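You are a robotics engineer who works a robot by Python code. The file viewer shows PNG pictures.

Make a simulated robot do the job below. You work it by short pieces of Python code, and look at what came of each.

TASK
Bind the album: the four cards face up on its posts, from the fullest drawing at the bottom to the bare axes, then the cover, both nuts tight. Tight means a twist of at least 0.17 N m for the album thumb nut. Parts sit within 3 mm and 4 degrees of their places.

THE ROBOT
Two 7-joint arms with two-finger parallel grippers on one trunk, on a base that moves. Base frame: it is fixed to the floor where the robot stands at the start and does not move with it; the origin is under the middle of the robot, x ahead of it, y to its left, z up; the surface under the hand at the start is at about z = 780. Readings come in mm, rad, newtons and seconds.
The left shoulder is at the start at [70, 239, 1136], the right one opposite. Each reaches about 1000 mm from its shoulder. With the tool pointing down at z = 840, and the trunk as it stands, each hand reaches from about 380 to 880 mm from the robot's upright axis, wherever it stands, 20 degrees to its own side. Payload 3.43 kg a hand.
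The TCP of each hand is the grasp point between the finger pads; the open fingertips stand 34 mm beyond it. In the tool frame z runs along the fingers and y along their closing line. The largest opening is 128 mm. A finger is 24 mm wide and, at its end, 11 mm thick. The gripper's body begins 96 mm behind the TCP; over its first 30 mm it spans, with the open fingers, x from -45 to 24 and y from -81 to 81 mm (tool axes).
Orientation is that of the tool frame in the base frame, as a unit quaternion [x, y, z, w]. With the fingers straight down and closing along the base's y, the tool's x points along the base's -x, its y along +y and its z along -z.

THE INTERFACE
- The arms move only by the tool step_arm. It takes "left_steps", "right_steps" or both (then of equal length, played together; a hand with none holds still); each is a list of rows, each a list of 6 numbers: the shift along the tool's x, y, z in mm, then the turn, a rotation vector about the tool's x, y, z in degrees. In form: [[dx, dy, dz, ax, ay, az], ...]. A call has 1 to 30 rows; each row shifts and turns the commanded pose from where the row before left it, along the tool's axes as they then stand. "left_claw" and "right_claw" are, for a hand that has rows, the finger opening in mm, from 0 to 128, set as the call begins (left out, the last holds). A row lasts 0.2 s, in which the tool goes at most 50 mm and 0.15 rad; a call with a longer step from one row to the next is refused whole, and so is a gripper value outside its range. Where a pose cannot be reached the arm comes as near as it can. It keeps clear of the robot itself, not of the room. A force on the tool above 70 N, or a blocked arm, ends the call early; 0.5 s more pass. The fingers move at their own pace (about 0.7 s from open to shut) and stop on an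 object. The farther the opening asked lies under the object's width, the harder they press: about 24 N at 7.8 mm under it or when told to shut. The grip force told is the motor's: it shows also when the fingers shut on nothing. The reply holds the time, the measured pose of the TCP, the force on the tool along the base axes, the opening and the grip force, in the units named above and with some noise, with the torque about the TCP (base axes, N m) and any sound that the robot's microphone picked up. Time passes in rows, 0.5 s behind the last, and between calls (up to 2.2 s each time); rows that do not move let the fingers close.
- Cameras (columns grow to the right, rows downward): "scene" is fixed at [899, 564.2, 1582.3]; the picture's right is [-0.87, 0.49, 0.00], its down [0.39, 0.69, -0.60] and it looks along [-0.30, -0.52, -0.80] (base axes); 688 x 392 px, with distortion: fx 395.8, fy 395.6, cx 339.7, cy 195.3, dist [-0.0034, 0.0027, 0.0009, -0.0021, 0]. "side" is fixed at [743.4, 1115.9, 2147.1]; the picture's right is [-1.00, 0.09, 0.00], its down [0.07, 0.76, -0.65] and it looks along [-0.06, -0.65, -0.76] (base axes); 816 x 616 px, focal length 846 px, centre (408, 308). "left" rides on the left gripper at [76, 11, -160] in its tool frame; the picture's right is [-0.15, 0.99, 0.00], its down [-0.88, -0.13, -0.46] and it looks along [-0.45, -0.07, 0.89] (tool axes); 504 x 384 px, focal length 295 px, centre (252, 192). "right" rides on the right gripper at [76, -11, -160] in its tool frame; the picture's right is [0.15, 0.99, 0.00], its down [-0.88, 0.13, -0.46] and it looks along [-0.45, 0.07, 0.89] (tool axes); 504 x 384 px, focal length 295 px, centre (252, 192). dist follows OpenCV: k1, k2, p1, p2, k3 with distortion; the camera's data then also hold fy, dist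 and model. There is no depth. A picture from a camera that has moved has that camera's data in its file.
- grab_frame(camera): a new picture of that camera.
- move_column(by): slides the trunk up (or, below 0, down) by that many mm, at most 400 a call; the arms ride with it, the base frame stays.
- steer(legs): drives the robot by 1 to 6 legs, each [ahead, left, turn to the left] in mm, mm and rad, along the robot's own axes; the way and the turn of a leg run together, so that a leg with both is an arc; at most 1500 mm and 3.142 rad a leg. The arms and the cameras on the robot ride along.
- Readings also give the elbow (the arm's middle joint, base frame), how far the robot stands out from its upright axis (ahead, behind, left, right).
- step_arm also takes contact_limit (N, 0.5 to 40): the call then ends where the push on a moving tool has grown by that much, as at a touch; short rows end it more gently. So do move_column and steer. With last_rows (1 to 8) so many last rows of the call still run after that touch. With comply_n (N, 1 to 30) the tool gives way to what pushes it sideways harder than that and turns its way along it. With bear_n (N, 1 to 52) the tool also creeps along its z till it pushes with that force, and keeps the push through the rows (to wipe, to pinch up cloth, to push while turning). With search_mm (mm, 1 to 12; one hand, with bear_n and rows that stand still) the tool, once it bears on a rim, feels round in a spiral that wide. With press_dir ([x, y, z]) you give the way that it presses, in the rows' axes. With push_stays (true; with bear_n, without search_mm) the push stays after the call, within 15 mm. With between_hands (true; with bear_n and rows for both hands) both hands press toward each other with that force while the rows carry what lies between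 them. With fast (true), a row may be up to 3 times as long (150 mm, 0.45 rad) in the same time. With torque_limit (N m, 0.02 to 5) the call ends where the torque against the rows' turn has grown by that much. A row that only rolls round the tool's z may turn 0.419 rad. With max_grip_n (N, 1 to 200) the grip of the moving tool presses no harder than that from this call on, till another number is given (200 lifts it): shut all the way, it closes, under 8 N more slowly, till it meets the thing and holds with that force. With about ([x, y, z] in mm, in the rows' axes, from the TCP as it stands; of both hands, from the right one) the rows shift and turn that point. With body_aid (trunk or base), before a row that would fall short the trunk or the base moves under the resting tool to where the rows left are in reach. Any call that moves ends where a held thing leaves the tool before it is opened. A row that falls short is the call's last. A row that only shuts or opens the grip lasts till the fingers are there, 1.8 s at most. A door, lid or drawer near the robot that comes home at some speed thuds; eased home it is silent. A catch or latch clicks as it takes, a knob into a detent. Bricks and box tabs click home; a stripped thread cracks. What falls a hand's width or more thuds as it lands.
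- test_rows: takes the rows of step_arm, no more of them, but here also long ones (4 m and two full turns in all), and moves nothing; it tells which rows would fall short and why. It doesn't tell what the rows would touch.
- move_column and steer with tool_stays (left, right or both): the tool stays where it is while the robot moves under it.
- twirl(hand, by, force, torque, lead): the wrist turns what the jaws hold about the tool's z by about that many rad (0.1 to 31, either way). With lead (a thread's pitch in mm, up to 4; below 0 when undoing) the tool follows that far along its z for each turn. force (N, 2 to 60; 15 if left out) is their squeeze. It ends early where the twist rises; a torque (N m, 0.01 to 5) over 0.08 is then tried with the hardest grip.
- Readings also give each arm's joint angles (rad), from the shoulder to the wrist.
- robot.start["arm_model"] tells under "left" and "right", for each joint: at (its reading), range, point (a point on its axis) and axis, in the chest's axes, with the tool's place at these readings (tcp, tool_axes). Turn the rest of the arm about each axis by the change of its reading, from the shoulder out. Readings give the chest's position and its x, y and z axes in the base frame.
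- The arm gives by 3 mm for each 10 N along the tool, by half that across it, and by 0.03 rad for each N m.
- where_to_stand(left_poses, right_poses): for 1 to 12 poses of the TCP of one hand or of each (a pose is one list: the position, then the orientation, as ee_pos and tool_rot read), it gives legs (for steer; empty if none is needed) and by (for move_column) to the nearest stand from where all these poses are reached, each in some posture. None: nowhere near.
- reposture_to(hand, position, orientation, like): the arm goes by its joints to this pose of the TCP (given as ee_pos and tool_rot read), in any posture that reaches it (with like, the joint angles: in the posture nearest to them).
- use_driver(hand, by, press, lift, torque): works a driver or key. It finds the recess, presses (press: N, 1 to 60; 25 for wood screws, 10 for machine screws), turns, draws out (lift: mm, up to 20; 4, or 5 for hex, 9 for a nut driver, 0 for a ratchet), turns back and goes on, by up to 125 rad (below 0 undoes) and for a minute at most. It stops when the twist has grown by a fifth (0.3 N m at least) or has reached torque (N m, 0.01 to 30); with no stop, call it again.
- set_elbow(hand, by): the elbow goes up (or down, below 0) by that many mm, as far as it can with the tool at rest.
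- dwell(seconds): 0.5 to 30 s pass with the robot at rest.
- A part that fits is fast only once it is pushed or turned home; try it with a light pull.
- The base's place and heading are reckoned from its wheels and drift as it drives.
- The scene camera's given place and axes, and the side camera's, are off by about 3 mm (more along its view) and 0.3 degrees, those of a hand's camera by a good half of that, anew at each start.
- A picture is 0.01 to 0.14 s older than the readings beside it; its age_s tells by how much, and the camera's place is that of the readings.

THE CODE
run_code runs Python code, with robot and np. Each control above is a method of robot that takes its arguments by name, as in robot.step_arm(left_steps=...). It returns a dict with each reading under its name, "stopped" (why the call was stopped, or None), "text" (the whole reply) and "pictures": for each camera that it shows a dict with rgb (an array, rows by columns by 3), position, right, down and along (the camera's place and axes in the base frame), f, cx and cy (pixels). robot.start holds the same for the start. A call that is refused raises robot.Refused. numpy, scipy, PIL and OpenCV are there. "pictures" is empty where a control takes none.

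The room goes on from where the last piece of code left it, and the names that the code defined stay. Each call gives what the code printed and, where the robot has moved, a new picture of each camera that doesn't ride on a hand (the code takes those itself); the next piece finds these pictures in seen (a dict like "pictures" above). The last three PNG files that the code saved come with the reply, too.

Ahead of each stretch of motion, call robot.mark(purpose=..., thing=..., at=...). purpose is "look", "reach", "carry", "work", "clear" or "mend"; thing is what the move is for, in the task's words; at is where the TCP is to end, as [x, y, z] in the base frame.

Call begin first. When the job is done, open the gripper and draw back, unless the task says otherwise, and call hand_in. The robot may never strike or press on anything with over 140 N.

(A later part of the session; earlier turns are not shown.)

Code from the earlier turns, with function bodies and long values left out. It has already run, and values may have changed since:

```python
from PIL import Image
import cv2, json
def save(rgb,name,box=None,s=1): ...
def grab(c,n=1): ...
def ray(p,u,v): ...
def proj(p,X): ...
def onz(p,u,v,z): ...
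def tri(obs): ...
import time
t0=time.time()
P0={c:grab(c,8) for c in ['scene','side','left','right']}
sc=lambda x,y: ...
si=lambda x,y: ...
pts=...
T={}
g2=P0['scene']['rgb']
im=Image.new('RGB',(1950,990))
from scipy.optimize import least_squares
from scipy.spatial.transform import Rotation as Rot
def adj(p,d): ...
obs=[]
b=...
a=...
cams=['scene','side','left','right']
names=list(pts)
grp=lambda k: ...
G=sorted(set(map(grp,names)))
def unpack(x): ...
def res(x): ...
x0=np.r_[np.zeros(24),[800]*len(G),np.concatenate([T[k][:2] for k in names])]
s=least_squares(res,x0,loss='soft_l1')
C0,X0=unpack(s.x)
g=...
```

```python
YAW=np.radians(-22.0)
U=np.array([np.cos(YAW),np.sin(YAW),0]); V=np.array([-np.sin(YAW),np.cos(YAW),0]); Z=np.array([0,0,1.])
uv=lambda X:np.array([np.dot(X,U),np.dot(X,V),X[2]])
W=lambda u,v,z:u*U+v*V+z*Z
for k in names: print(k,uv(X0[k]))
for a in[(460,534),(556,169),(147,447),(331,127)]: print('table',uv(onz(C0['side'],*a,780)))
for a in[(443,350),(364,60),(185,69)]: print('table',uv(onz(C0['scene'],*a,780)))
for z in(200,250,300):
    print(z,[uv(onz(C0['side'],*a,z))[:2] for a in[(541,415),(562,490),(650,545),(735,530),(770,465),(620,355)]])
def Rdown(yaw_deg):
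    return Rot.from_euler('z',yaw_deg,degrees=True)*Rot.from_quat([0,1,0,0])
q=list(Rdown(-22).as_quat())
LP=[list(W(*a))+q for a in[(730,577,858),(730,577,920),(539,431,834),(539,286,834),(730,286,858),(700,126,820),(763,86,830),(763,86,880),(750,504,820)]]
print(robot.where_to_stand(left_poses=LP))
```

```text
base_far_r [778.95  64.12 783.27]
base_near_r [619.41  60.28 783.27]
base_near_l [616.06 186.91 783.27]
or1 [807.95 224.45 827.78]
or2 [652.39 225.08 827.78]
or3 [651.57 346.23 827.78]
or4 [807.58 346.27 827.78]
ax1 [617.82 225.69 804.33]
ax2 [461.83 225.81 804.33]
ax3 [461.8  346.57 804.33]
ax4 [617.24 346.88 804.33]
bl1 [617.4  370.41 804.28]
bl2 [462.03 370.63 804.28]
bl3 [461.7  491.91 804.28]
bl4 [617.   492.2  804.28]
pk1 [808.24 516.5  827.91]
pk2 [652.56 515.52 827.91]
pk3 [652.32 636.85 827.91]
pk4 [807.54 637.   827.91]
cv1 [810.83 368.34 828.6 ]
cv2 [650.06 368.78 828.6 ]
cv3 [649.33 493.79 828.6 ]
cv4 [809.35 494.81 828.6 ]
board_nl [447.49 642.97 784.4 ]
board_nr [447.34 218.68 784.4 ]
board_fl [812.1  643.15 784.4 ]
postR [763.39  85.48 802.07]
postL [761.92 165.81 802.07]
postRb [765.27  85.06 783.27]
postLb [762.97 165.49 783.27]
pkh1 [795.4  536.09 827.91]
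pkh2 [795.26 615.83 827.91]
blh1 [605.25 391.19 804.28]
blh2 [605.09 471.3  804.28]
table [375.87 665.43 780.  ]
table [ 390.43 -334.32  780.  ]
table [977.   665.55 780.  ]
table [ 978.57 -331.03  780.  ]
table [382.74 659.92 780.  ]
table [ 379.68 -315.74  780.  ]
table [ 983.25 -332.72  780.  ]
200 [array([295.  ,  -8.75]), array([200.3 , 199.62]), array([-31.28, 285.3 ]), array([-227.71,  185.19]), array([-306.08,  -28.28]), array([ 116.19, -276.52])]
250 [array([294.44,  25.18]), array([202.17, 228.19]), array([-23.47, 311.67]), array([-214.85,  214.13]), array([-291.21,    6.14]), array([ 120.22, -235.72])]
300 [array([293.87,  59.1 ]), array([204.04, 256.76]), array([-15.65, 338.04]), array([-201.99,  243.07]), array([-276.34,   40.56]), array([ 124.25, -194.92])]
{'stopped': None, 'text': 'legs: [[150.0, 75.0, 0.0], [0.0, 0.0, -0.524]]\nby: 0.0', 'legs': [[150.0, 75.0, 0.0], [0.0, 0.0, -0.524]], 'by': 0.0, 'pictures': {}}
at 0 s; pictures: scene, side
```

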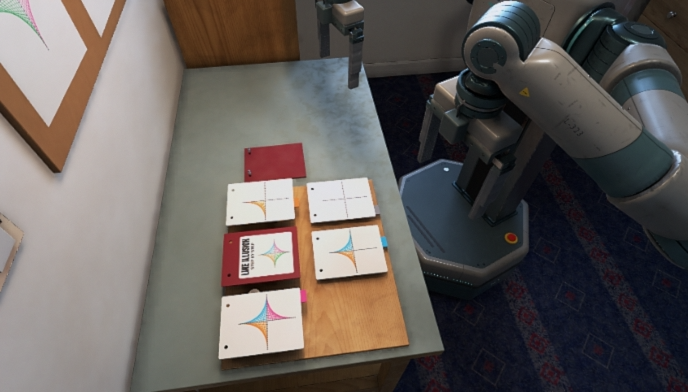

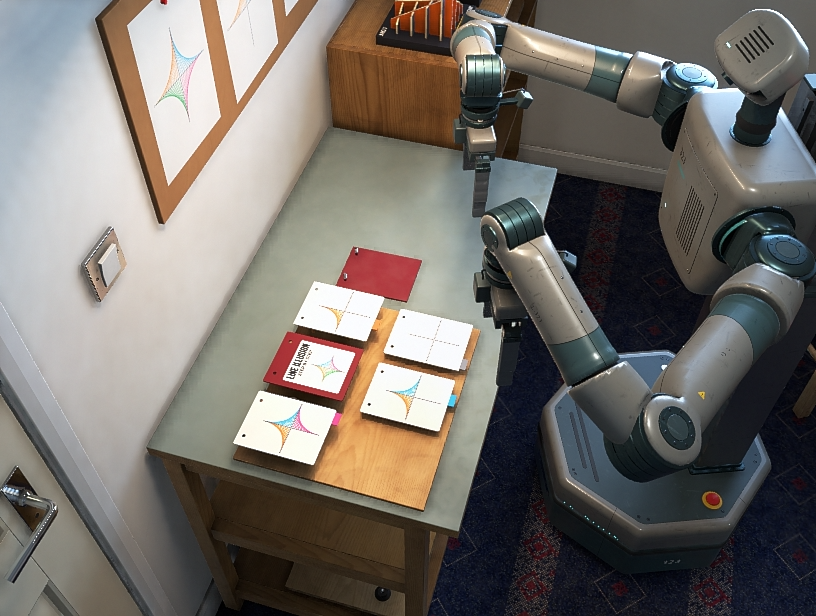

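```python
AM=robot.start['arm_model']
def fk(hand,qj,chest_p,chest_ax):
    m=AM[hand]; Rm=np.eye(3); t=np.zeros(3); pts_=[]
    for i in range(7):
        p=np.array(m['point'][i]); a=np.array(m['axis'][i]); a=a/np.linalg.norm(a)
        pts_.append(Rm@p+t)
        Ri=Rot.from_rotvec(a*(qj[i]-m['at'][i])).as_matrix()
        t=t+Rm@(p-Ri@p); Rm=Rm@Ri
    Cx=np.array(chest_ax).T
    return Cx@(Rm@np.array(m['tcp'])+t)+chest_p, Cx@Rm@np.array(m['tool_axes']).T,[Cx@p+chest_p for p in pts_]
S=robot.start
print(fk('left',S['left_joint angles'],np.array(S['chest position']),S['chest axes'])[:2])
def row_to(p0,R0,p1,R1):
    return list(map(float,np.r_[R0.inv().apply(np.array(p1)-p0),np.degrees((R0.inv()*R1).as_rotvec())]))
def cur(hand,r=None):
    r=r or S
    return np.array(r[hand+'_ee_pos'],float),Rot.from_quat(r[hand+'_tool_rot'])
def test_stand(su,sv,hd,poses,hand='left'):
    Rb=Rot.from_euler('z',hd,degrees=True); b=W(su,sv,0)
    p,R=cur(hand); rows=[]
    for pos,Rt in poses:
        p1=Rb.inv().apply(pos-b); R1=Rb.inv()*Rt
        rows.append(row_to(p,R,p1,R1)); p,R=p1,R1
    return robot.test_rows(**{hand+'_steps':rows})['text']
poses=[(W(*a),Rdown(-22)) for a in[(735,577,930),(735,577,858),(705,126,880),(705,126,818),(539,431,834),(750,520,815),(763,86,860),(763,86,826)]]
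for st in[(50,130,-22),(50,130,-30),(30,130,-30),(50,170,-22),(50,100,-22)]:
    print(st,test_stand(*st,poses))
```

```text
(array([ 523.03,  288.79, 1094.77]), array([[-1.,  0.,  0.],
       [ 0.,  1.,  0.],
       [-0.,  0., -1.]]))
(50, 130, -22) every row is in reach
(50, 130, -30) every row is in reach
(30, 130, -30) every row is in reach
(50, 170, -22) every row is in reach
(50, 100, -22) every row is in reach
at 0 s; pictures: scene, side
```

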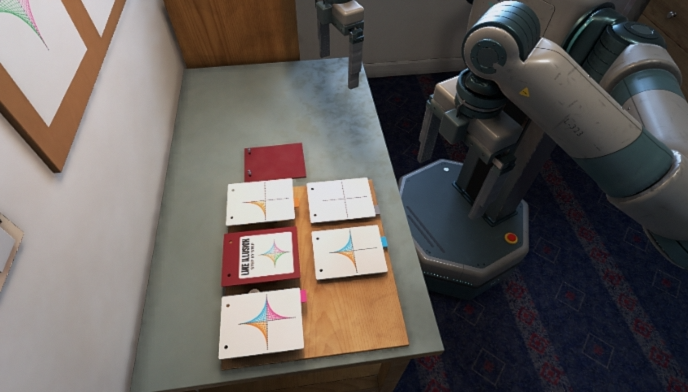

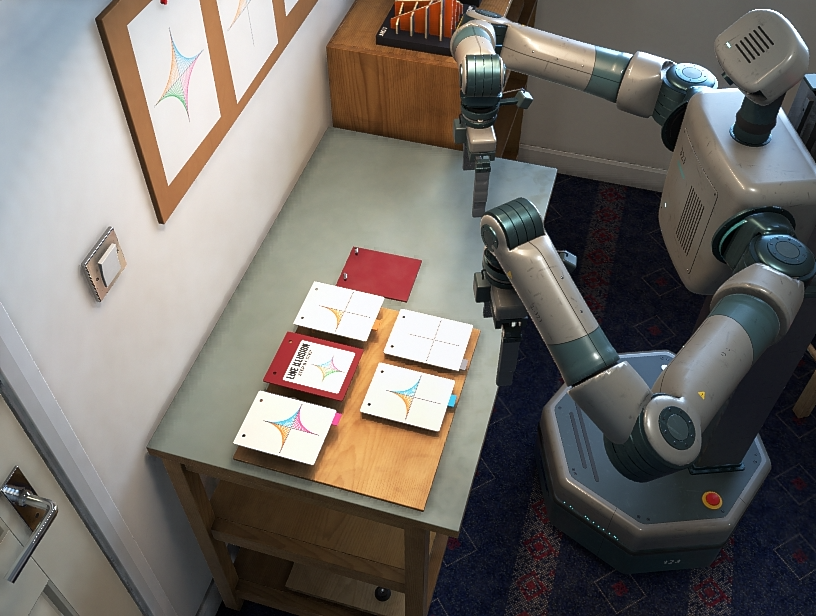

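```python
def onv(p,a,b,v):
    o,d=ray(p,a,b); return uv(o+d*(v-o@V)/(d@V))
for a in[(328,47),(331,127),(528,75),(519,158)]: print(onv(C0['side'],*a,-337))
zt=onv(C0['side'],328,47,-337)[2]
for a in[(376,45),(449,55),(394,8)]: print(uv(onz(C0['side'],*a,zt)))
save(P0['side']['rgb'],'a.png',(300,0,816,320),3)
save(P0['scene']['rgb'],'b.png',(300,0,688,320),3.5)
```

```text
[ 970.94 -337.   1012.65]
[ 981.13 -337.    775.04]
[ 488.16 -337.   1029.22]
[ 484.81 -337.    790.05]
[ 863.96 -377.94 1012.65]
[ 685.94 -387.41 1012.65]
[ 872.39 -548.79 1012.65]
at 0 s; pictures: a.png, b.png
```

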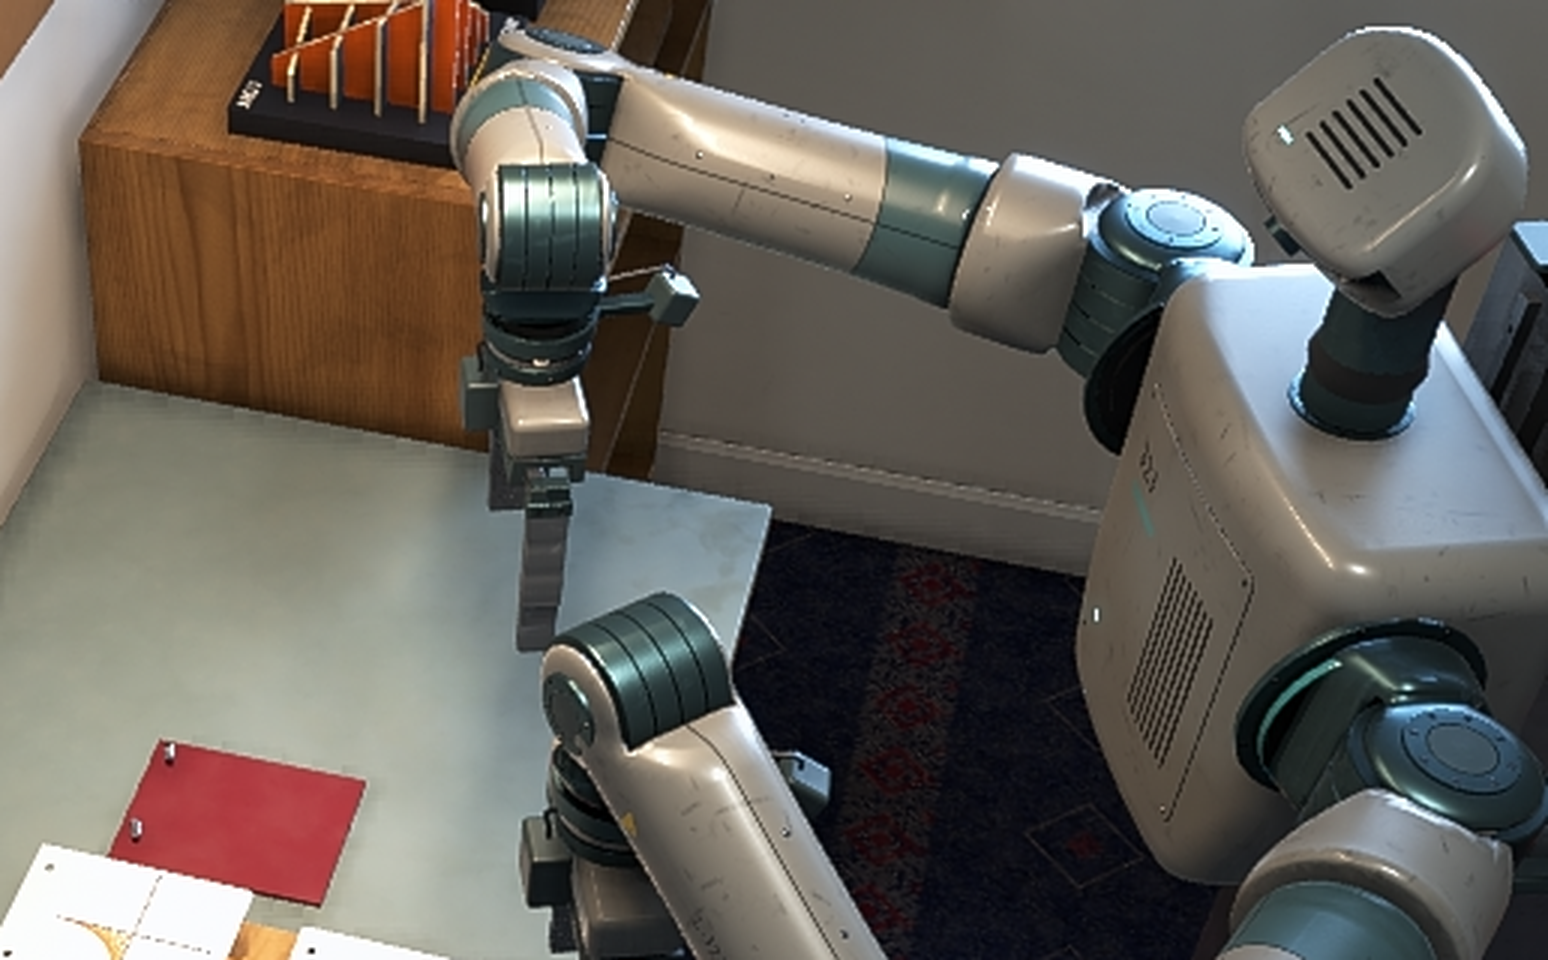

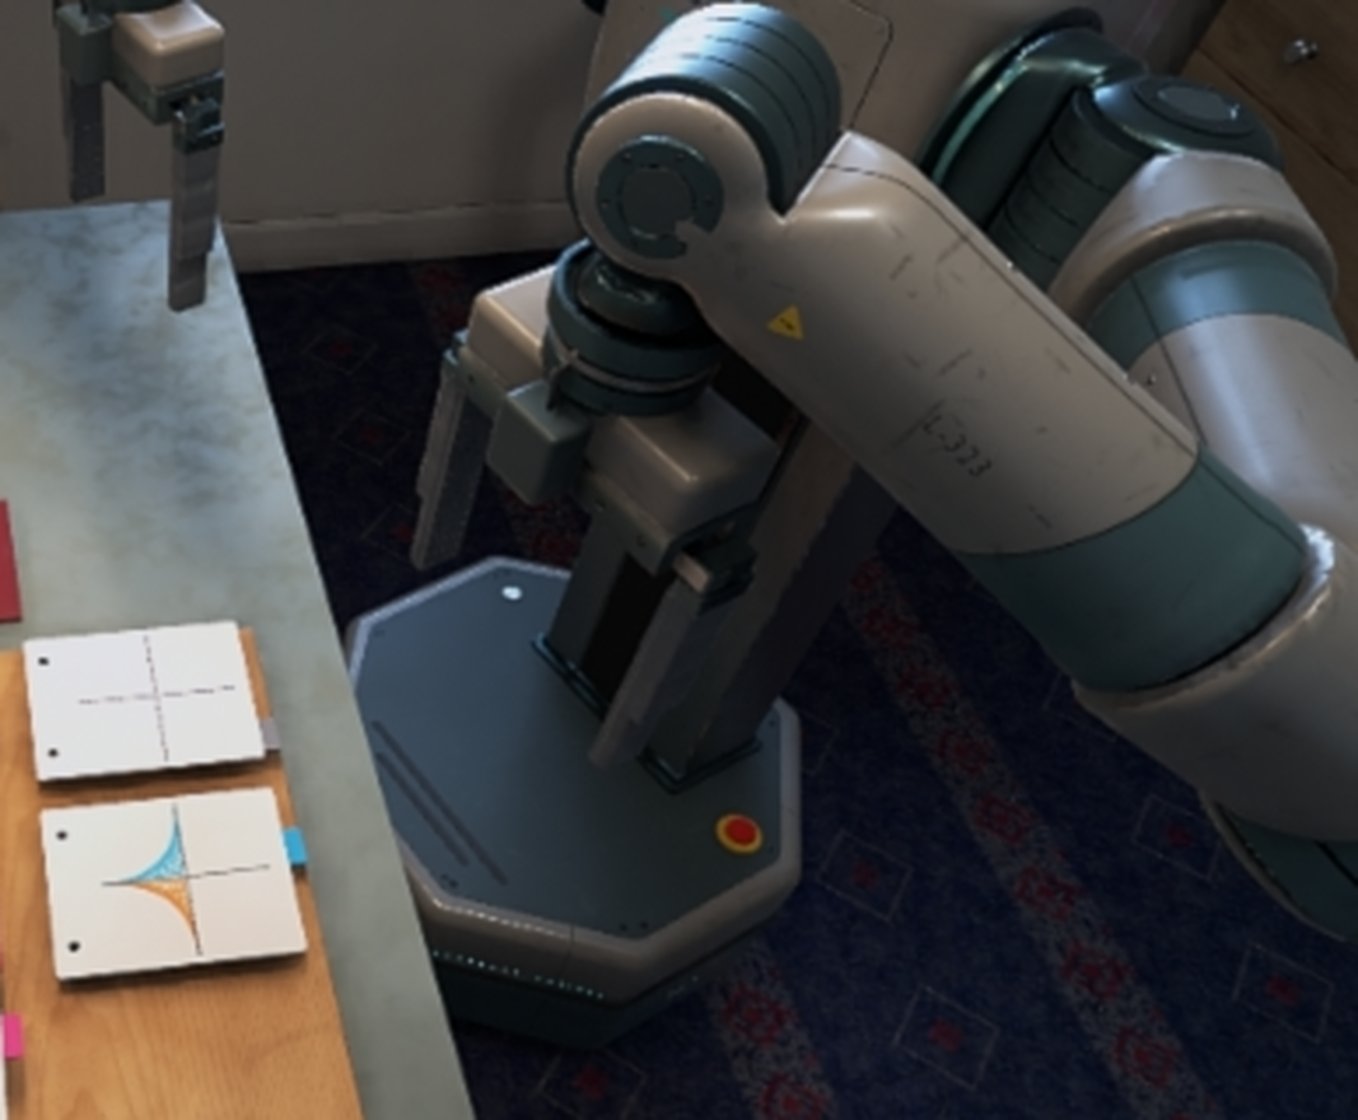

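```python
robot.mark(purpose="reach",thing="card with the fullest drawing",at=list(map(float,W(735,577,858))))
S=robot.steer(legs=[[70,152,-0.381]])
print(S['text'])
P1={c:grab(c,4) for c in ['left','right']}
save(P1['left']['rgb'],'a.png',(0,0,504,300),3.5)
save(P1['right']['rgb'],'b.png',(0,0,504,300),3.5)
print(uv(cur('left')[0]),uv(cur('right')[0]))
```

```text
t: 2.2
left_ee_pos: [693.6, 226.3, 1092.6]
left_tool_rot: [0.183, 0.983, 0.0, -0.001]
left_contact_force: [0.2, 0.8, 0.3]
left_wrist_torque: [0.01, 0.01, 0.01]
left_finger_gap: 127.9
left_gripper_force: 0.1
left_joint angles: [1.674, 0.873, -1.147, 1.929, 1.826, -2.011, 1.127]
left_elbow: [631.8, 524.5, 1180.6]
right_ee_pos: [515.8, -167.8, 1045.8]
right_tool_rot: [0.183, 0.983, -0.001, -0.001]
right_contact_force: [-1.0, -0.3, 0.7]
right_wrist_torque: [-0.01, 0.0, 0.02]
right_finger_gap: 128.0
right_gripper_force: 0.0
right_joint angles: [1.607, 0.583, -1.18, 2.035, -1.353, 1.922, -1.646]
right_elbow: [348.1, -434.5, 1165.0]
trunk travel left (down, up): [-616.0, 324.0]
robot x, y, heading: [95.6, 145.8, -0.364]
stands out: [582.0, 299.0, 631.0, 528.0]
chest position: [102.3, 142.5, 1136.0]
chest axes: [[0.9335, -0.3584, -0.0039], [0.3584, 0.9336, -0.0004], [0.0038, -0.0011, 1.0]]
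[ 558.32  469.65 1092.6 ] [ 541.1    37.64 1045.8 ]
at 2 s; pictures: scene, side, a.png, b.png
```

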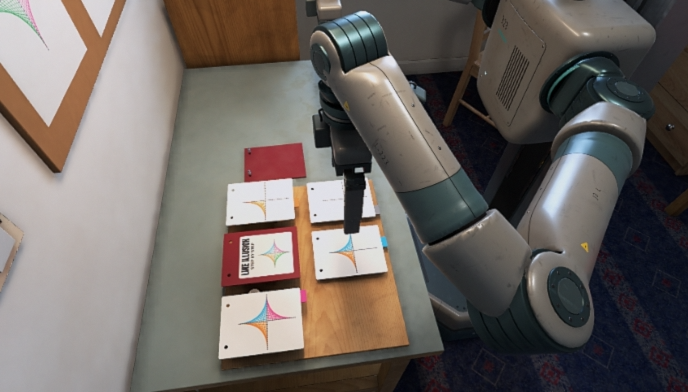

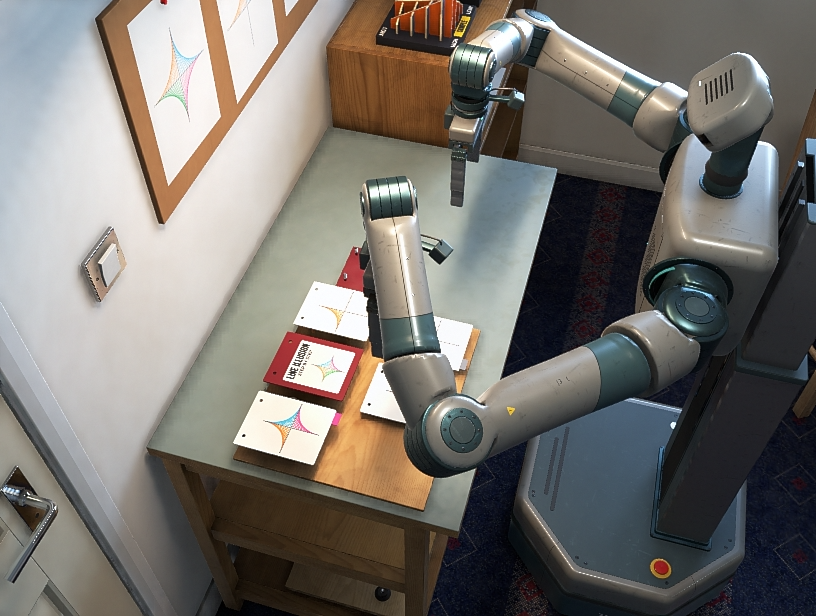

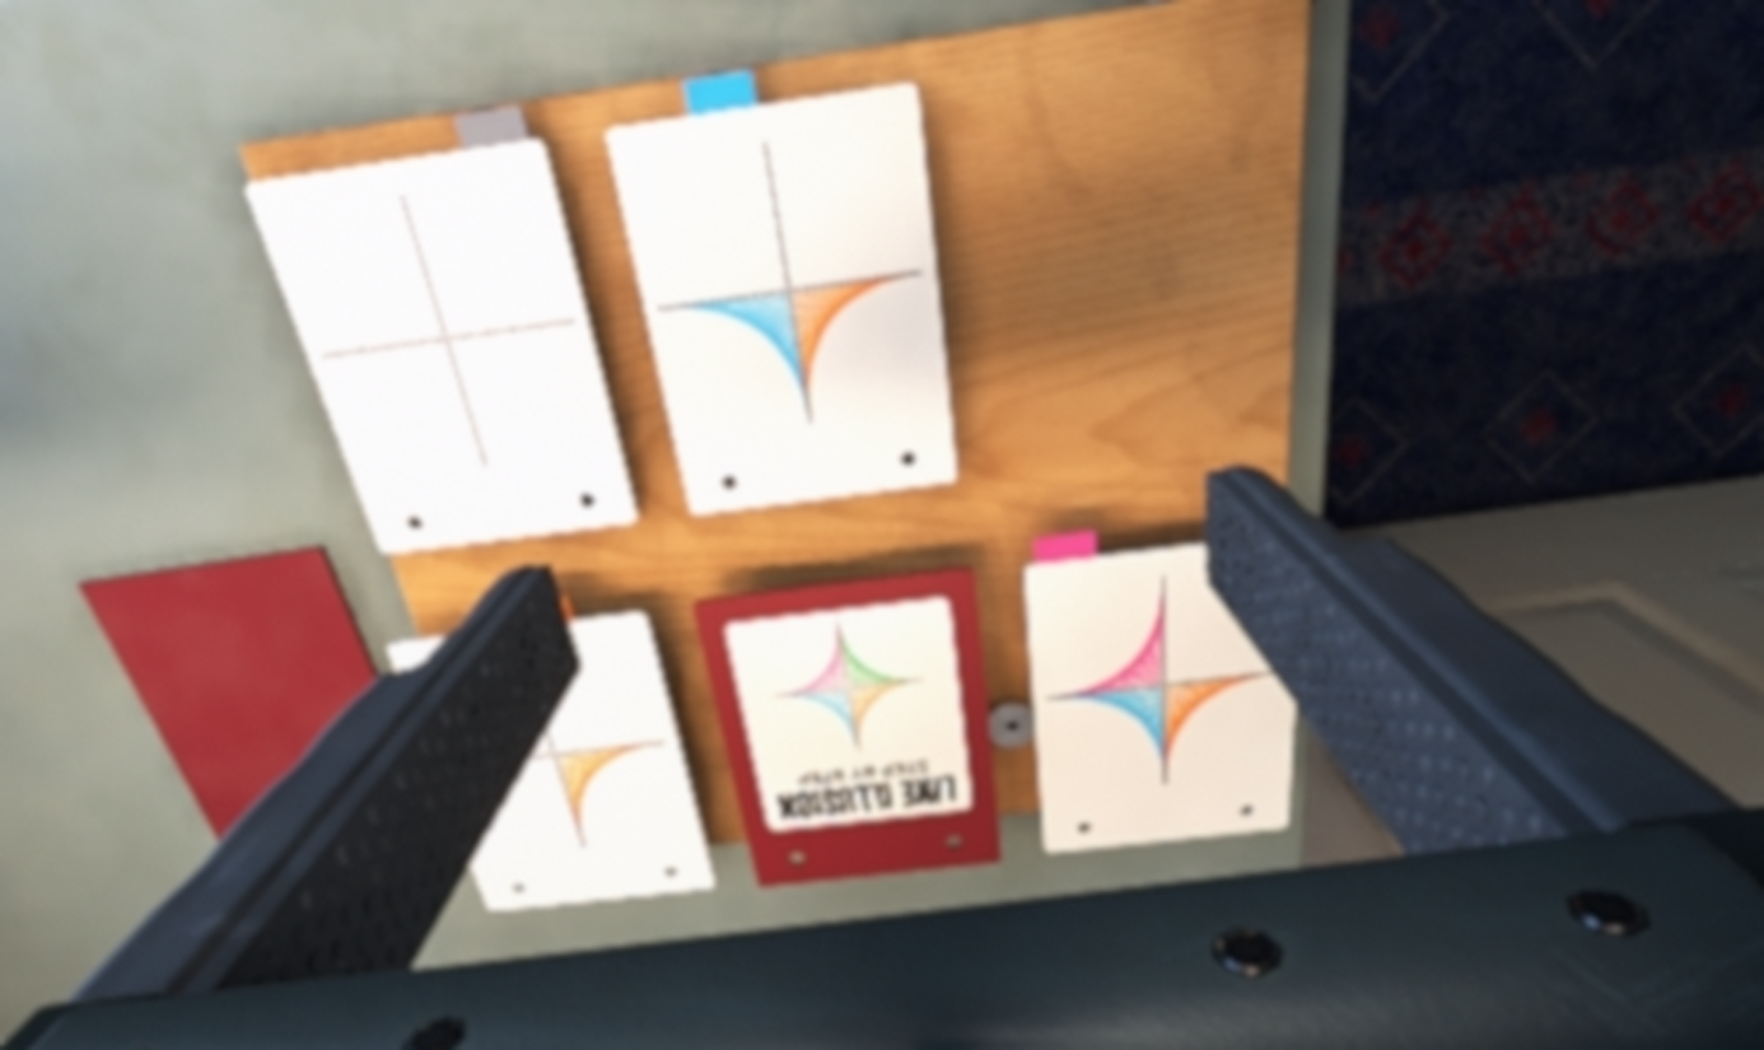

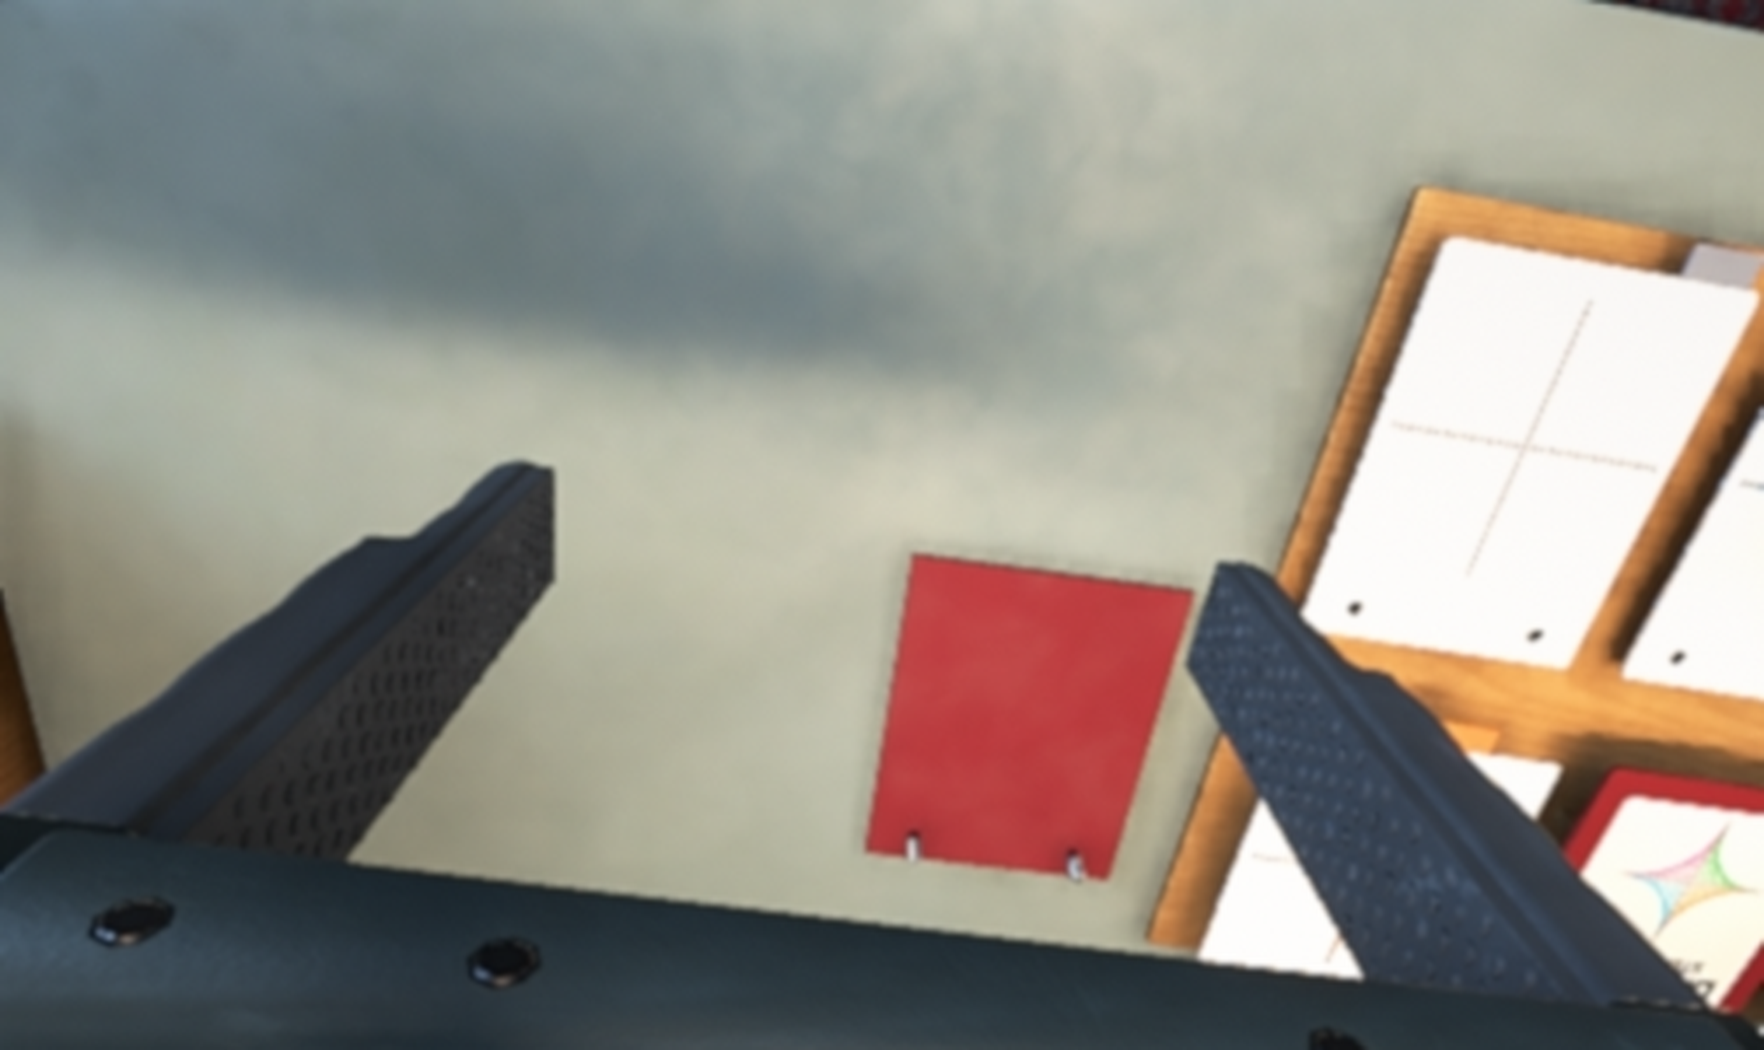

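```python
r=robot.grab_frame(camera='left'); print(r.keys()); print(r['text'])
for i in range(5):
    p=robot.grab_frame(camera='left')['pictures']['left']; print(p['position'],np.round(p['along'],5).tolist(),np.round(p['right'],5).tolist())
def blob(p,u,v,rad,ch=None,it=4):
    g=p['rgb'].mean(2) if ch is None else p['rgb'][...,ch]
    for _ in range(it):
        R=int(rad*1.6+2); i0,j0=int(v),int(u)
        ii,jj=np.mgrid[i0-R:i0+R+1,j0-R:j0+R+1]
        d=np.hypot(jj+.5-u,ii+.5-v); w=g[ii,jj]
        ring=(d>rad)&(d<rad+1.5)
        bg=np.median(w[ring])
        m=np.abs(bg-w)*np.clip(rad+.5-d,0,1); m=np.clip(m-0.12*m.max(),0,None)
        u,v=(m*(jj+.5)).sum()/m.sum(),(m*(ii+.5)).sum()/m.sum()
    return u,v
H1={'ax':((415,522),(587,500),804.3),'bl':((729,482),(908,459),804.3),'or':((519,888),(671,872),827.9),'cv':((797,857),(954,841),828.6),'pk':((1084,827),(1247,810),827.9)}
for k,(a,b,z) in H1.items():
    h=[uv(onz(P1['left'],*blob(P1['left'],x[0]/3.5,x[1]/3.5,3.5),z)) for x in(a,b)]
    print(k,h[0],h[1],np.linalg.norm(h[0]-h[1]))
for x in[(1355,608),(1535,635),(1678,657)]: print(uv(onz(P1['right'],*blob(P1['right'],x[0]/3.5,x[1]/3.5,3.5),804.3)))
for x in[(912,554),(1194,591),(865,851),(1110,880),(913,838),(1074,856)]: print(uv(onz(P1['right'],x[0]/3.5,x[1]/3.5,783.3)))
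print(tri([(P1['left'],1011/3.5,725/3.5),(C0['scene'],254,294)]), uv(tri([(P1['left'],1011/3.5,725/3.5),(C0['scene'],254,294)])[0]))
```

```text
dict_keys(['stopped', 'text', 'taken', 'pictures'])
taken
[ 627.6  262.4 1253.2] [0.3956, -0.223, -0.8909] [0.4891, 0.8722, -0.0011]
[ 627.6  262.4 1253.2] [0.3956, -0.223, -0.8909] [0.4891, 0.8722, -0.0011]
[ 627.6  262.4 1253.2] [0.3956, -0.223, -0.8909] [0.4891, 0.8722, -0.0011]
[ 627.6  262.4 1253.2] [0.3956, -0.223, -0.8909] [0.4891, 0.8722, -0.0011]
[ 627.6  262.4 1253.2] [0.3956, -0.223, -0.8909] [0.4891, 0.8722, -0.0011]
ax [608.21 247.91 804.3 ] [607.85 328.34 804.3 ] 80.42426757372156
bl [607.8  393.38 804.3 ] [607.25 473.78 804.3 ] 80.39955359840086
or [799.48 248.02 827.9 ] [799.05 328.43 827.9 ] 80.4160264486706
cv [797.42 394.35 828.6 ] [796.84 474.21 828.6 ] 79.86980382242
pk [798.19 539.78 827.9 ] [797.88 620.05 827.9 ] 80.26828047309134
[604.42 249.83 804.3 ]
[603.79 330.58 804.3 ]
[603.5  396.08 804.3 ]
[618.94  62.92 783.3 ]
[615.47 188.6  783.3 ]
[778.98  67.75 783.3 ]
[776.31 194.14 783.3 ]
[767.1   90.15 783.3 ]
[764.61 172.24 783.3 ]
(array([883.62, 191.73, 806.39]), [0.49539297185533043, 0.49539297185534387]) [747.45 508.78 806.39]
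at 2 s; pictures: none, as the robot has not moved
```

```python
print(P1['left']['position'],P1['right']['position'])
from scipy.spatial.transform import Slerp
CMD={h:cur(h) for h in('left','right')}
LOG=[]
def rows_for(hand,wps,step=40,rstep=0.13):
    """wps: list of (pos,Rot[,step]); gives rows from the commanded pose"""
    p,R=CMD[hand]; rows=[]
    for w in wps:
        p1,R1=np.array(w[0],float),w[1]; st=w[2] if len(w)>2 else step
        n=max(1,int(np.ceil(max(np.linalg.norm(p1-p)/st,(R.inv()*R1).magnitude()/rstep))))
        sl=Slerp([0,1],Rot.concatenate([R,R1])); pa,Ra=p,R
        for i in range(1,n+1):
            pb=p+(p1-p)*i/n; Rb=sl(i/n); rows.append(row_to(pa,Ra,pb,Rb)); pa,Ra=pb,Rb
        p,R=p1,R1
    return rows,(p,R)
def ori(R):
    return np.degrees((Rot.from_euler('z',-YAW)*R*Rot.from_quat([0,1,0,0]).inv()).as_rotvec())
def rep(hand,r=None):
    r=r or S; p,R=cur(hand,r)
    print(hand,'t',r['t'],'uv',uv(p),'ori',ori(R),'F',uv(np.array(r[hand+'_contact_force'])),'T',uv(np.array(r[hand+'_wrist_torque'])),'gap',r[hand+'_finger_gap'],'grip',r[hand+'_gripper_force'],'stop',r['stopped'],[ (k,r[k]) for k in r if 'sound' in k or 'heard' in k])
def go(hand,wps,claw=None,step=40,still=0,**kw):
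    global S
    rows,end=rows_for(hand,wps,step); rows+= [[0.]*6]*still
    a={hand+'_steps':rows}
    if claw is not None: a[hand+'_claw']=claw
    S=robot.step_arm(**a,**kw)
    CMD[hand]=end if S['stopped'] is None else cur(hand,S)
    LOG.append((hand,end,S)); rep(hand); return S
def cur(hand,r=None):
    r=r or S
    return np.array(r[hand+'_ee_pos'],float),Rot.from_quat(r[hand+'_tool_rot'])
RD=lambda d=0:Rdown(-22+d)
go('left',[(W(735,579.5,905),RD(0.3))])
print(S['pictures'].keys())
P2=grab('left',4)
for p in list(S['pictures'].values())+[P2]:
    print(p['position'],cur('left')[1].inv().apply(p['position']-cur('left')[0]))
save(P2['rgb'],'a.png',(0,0,504,320),3.5)
```

```text
[ 627.6  262.4 1253.2] [ 440.2 -151.4 1205.1]
left t 4.5 uv [731.85 578.05 908.1 ] ori [0.09 0.13 0.57] F [0.52 0.32 0.3 ] T [ 0.06  0.02 -0.01] gap 127.9 grip 0.1 stop None []
dict_keys([])
[ 827.4  299.9 1066.9] [  77.31   10.98 -158.6 ]
at 5 s; pictures: scene, side, a.png
```

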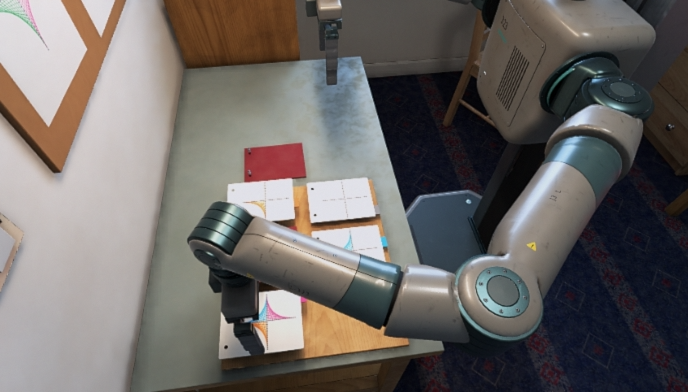

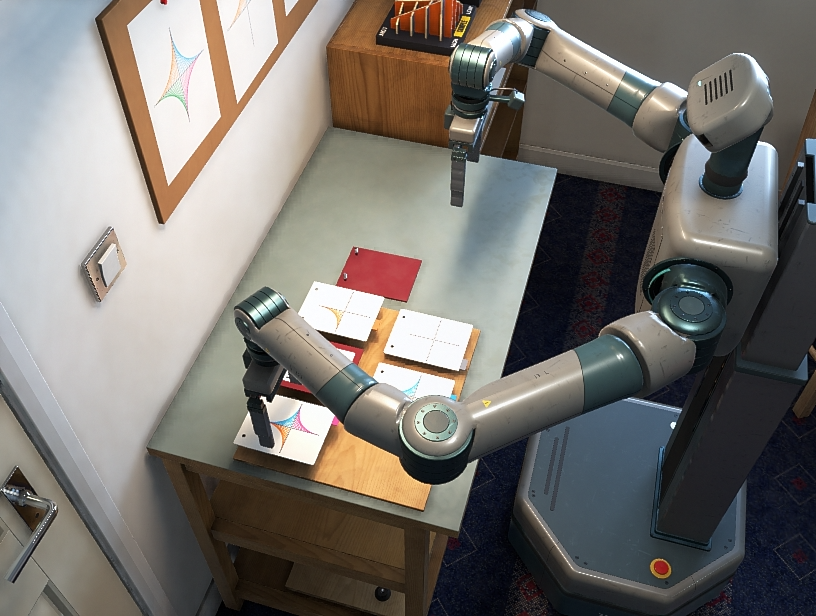

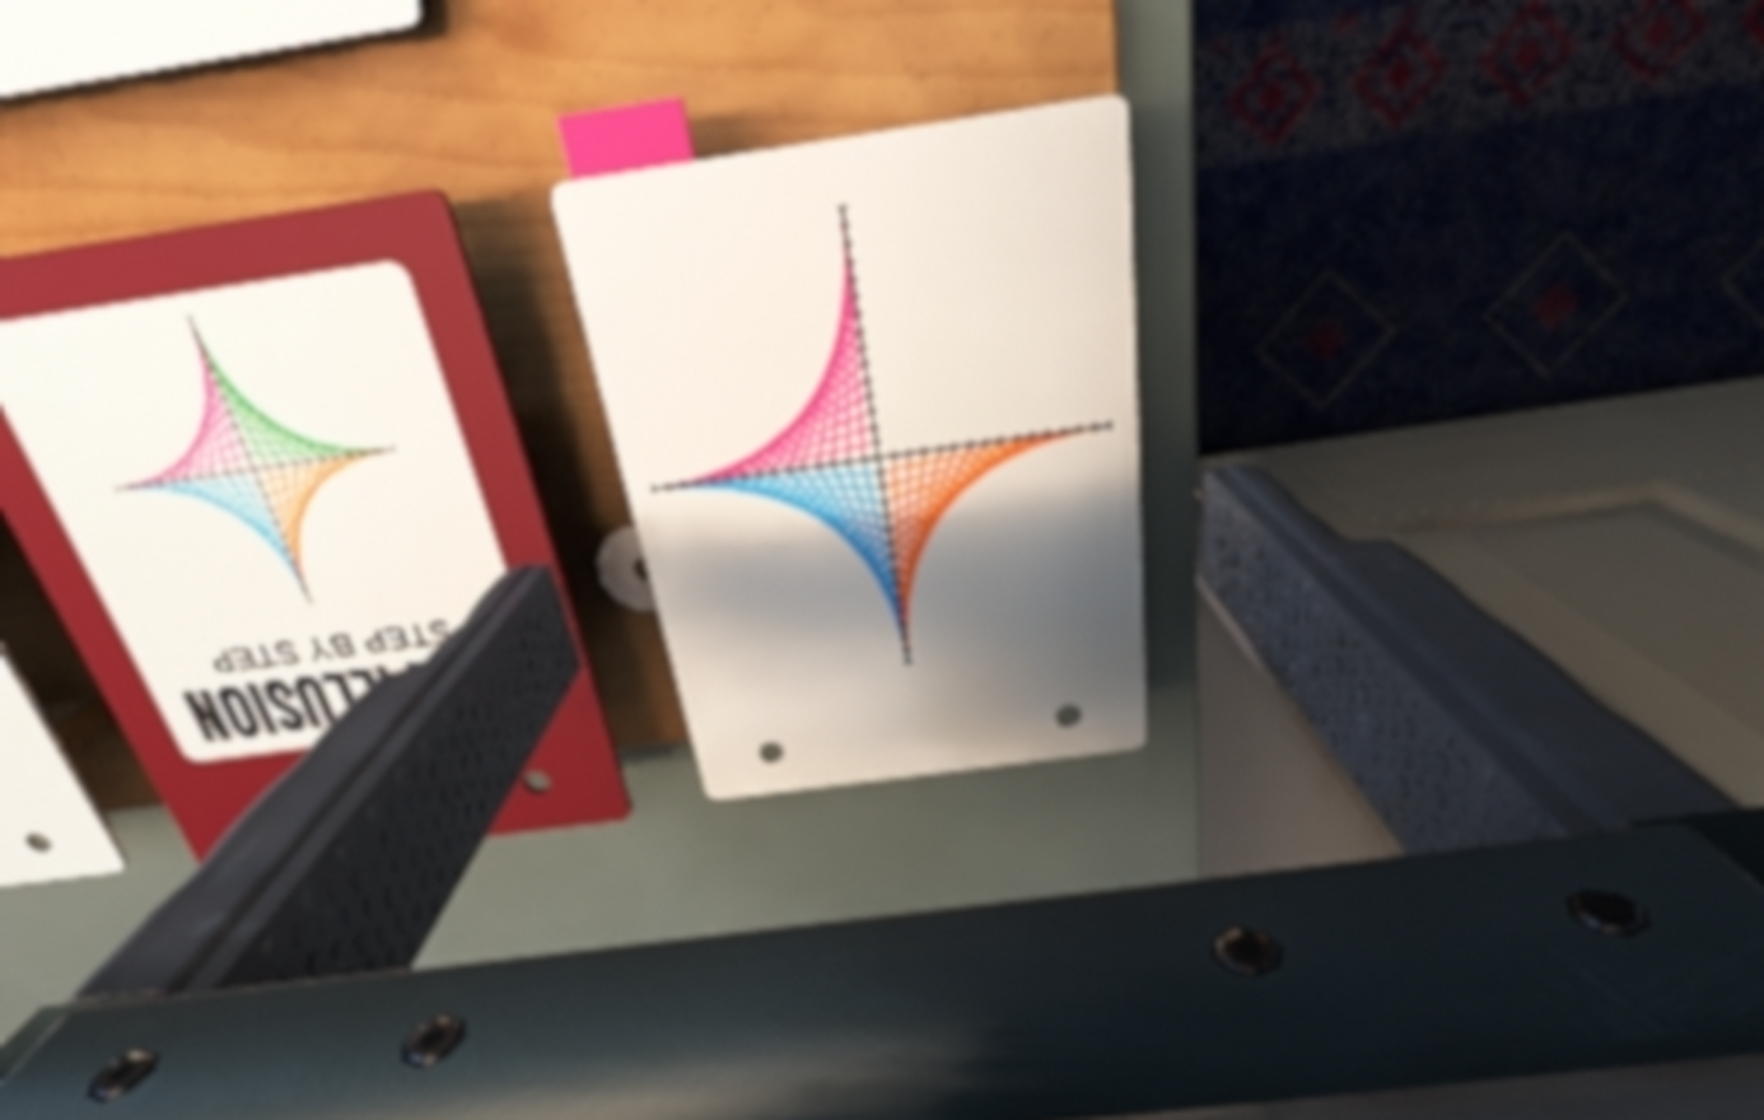

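```python
P2=grab('left',6); print(P2['position'])
def camR(p):
    return Rot.from_matrix(np.stack([p['right'],p['down'],p['along']],1))
for p,r,h in[(P0['left'],robot.start,'left'),(P2,S,'left'),(P0['right'],robot.start,'right')]:
    print(np.round((cur(h,r)[1].inv()*camR(p)).as_matrix().T,4).tolist())
def mount(sgn):
    a=np.radians(8.42)*sgn; t=np.radians(27.0)
    rad=np.array([np.cos(a),np.sin(a),0]); right=np.array([-np.sin(a),np.cos(a),0])
    along=-np.sin(t)*rad+np.cos(t)*Z; down=np.cross(along,right)
    return np.array([76.,11.2*sgn,-160]),Rot.from_matrix(np.stack([right,down,along],1))
MT={'left':mount(1),'right':mount(-1)}
def toolpose(p,hand='left'):
    R=camR(p)*MT[hand][1].inv(); return np.array(p['position'])-R.apply(MT[hand][0]),R
def toolcam(p,hand='left'):
    q=dict(p); M=MT[hand][1].as_matrix(); q['position']=MT[hand][0]; q['right'],q['down'],q['along']=M.T; return q
for p in(P0['left'],P1['left'],P2):
    a,R=toolpose(p); print(uv(a),ori(R))
from PIL import ImageDraw
def overlay(p,name,box,s,polys=(),dots=(),gamma=1.,ret=False):
    g=255*(np.clip(p['rgb'],0,255)/255)**gamma
    im=Image.fromarray(g.astype(np.uint8)).crop(box); im=im.resize((int(im.width*s),int(im.height*s)),Image.BICUBIC)
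    d=ImageDraw.Draw(im)
    f=lambda X:[tuple(x) for x in (proj(p,X)-box[:2])*s]
    for pl in polys: d.line(f(pl),fill=(0,255,0),width=1)
    for X in dots:
        x,y=f(X)[0]; d.ellipse((x-2,y-2,x+2,y+2),fill=(255,255,0))
    if ret: return im
    im.save(name)
def hcat(ims,name):
    im=Image.new('RGB',(sum(i.width for i in ims),max(i.height for i in ims))); x=0
    for i in ims: im.paste(i,(x,0)); x+=i.width
    im.save(name)
tc=toolcam(P2)
fing=[[(12,s*64,-30),(12,s*64,34),(-12,s*64,34),(-12,s*64,-30)] for s in(1,-1)]
hcat([overlay(tc,'',(100,140,190,250),9,fing,gamma=.5,ret=True),overlay(tc,'',(325,115,415,225),9,fing,gamma=.5,ret=True)],'a.png')
tc=toolcam(P1['left'])
hcat([overlay(tc,'',(100,140,190,250),9,fing,gamma=.5,ret=True),overlay(tc,'',(325,115,415,225),9,fing,gamma=.5,ret=True)],'b.png')
h=[uv(onz(P2,*blob(P2,x[0]/3.5,x[1]/3.5,5.5),827.9)) for x in((771,751),(1068,715))];print(h,np.linalg.norm(h[0]-h[1]))
for x2,x1 in(((771,751),(1084,827)),((1068,715),(1247,810)),((38,842),(671,872))):
    X,e=tri([(P2,*blob(P2,x2[0]/3.5,x2[1]/3.5,5.5)),(P1['left'],*blob(P1['left'],x1[0]/3.5,x1[1]/3.5,3.5))]);print(uv(X),e)
```

```text
[ 827.4  299.9 1066.9]
[[-0.1462, 0.9892, -0.0009], [-0.8809, -0.1307, -0.455], [-0.4502, -0.0657, 0.8905]]
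[[-0.1478, 0.989, -0.0011], [-0.8804, -0.1321, -0.4555], [-0.4506, -0.0663, 0.8903]]
[[0.1465, 0.9892, 0.0007], [-0.8792, 0.1305, -0.4583], [-0.4534, 0.0665, 0.8888]]
[ 380.33  466.46 1091.95] [-0.08  0.03 22.01]
[ 559.81  468.53 1093.21] [-0.06  0.    1.14]
[730.81 577.86 906.83] [0.14 0.03 0.49]
[array([795.25, 538.83, 827.9 ]), array([794.83, 619.13, 827.9 ])] 80.30700186502307
[793.56 539.36 832.61] [0.9832348441227929, 0.9832348441229171]
[790.61 617.56 836.54] [0.8782111144692918, 0.8782111144692203]
[795.57 329.83 830.53] [1.243398290256169, 1.24339829025639]
at 5 s; pictures: a.png, b.png
```

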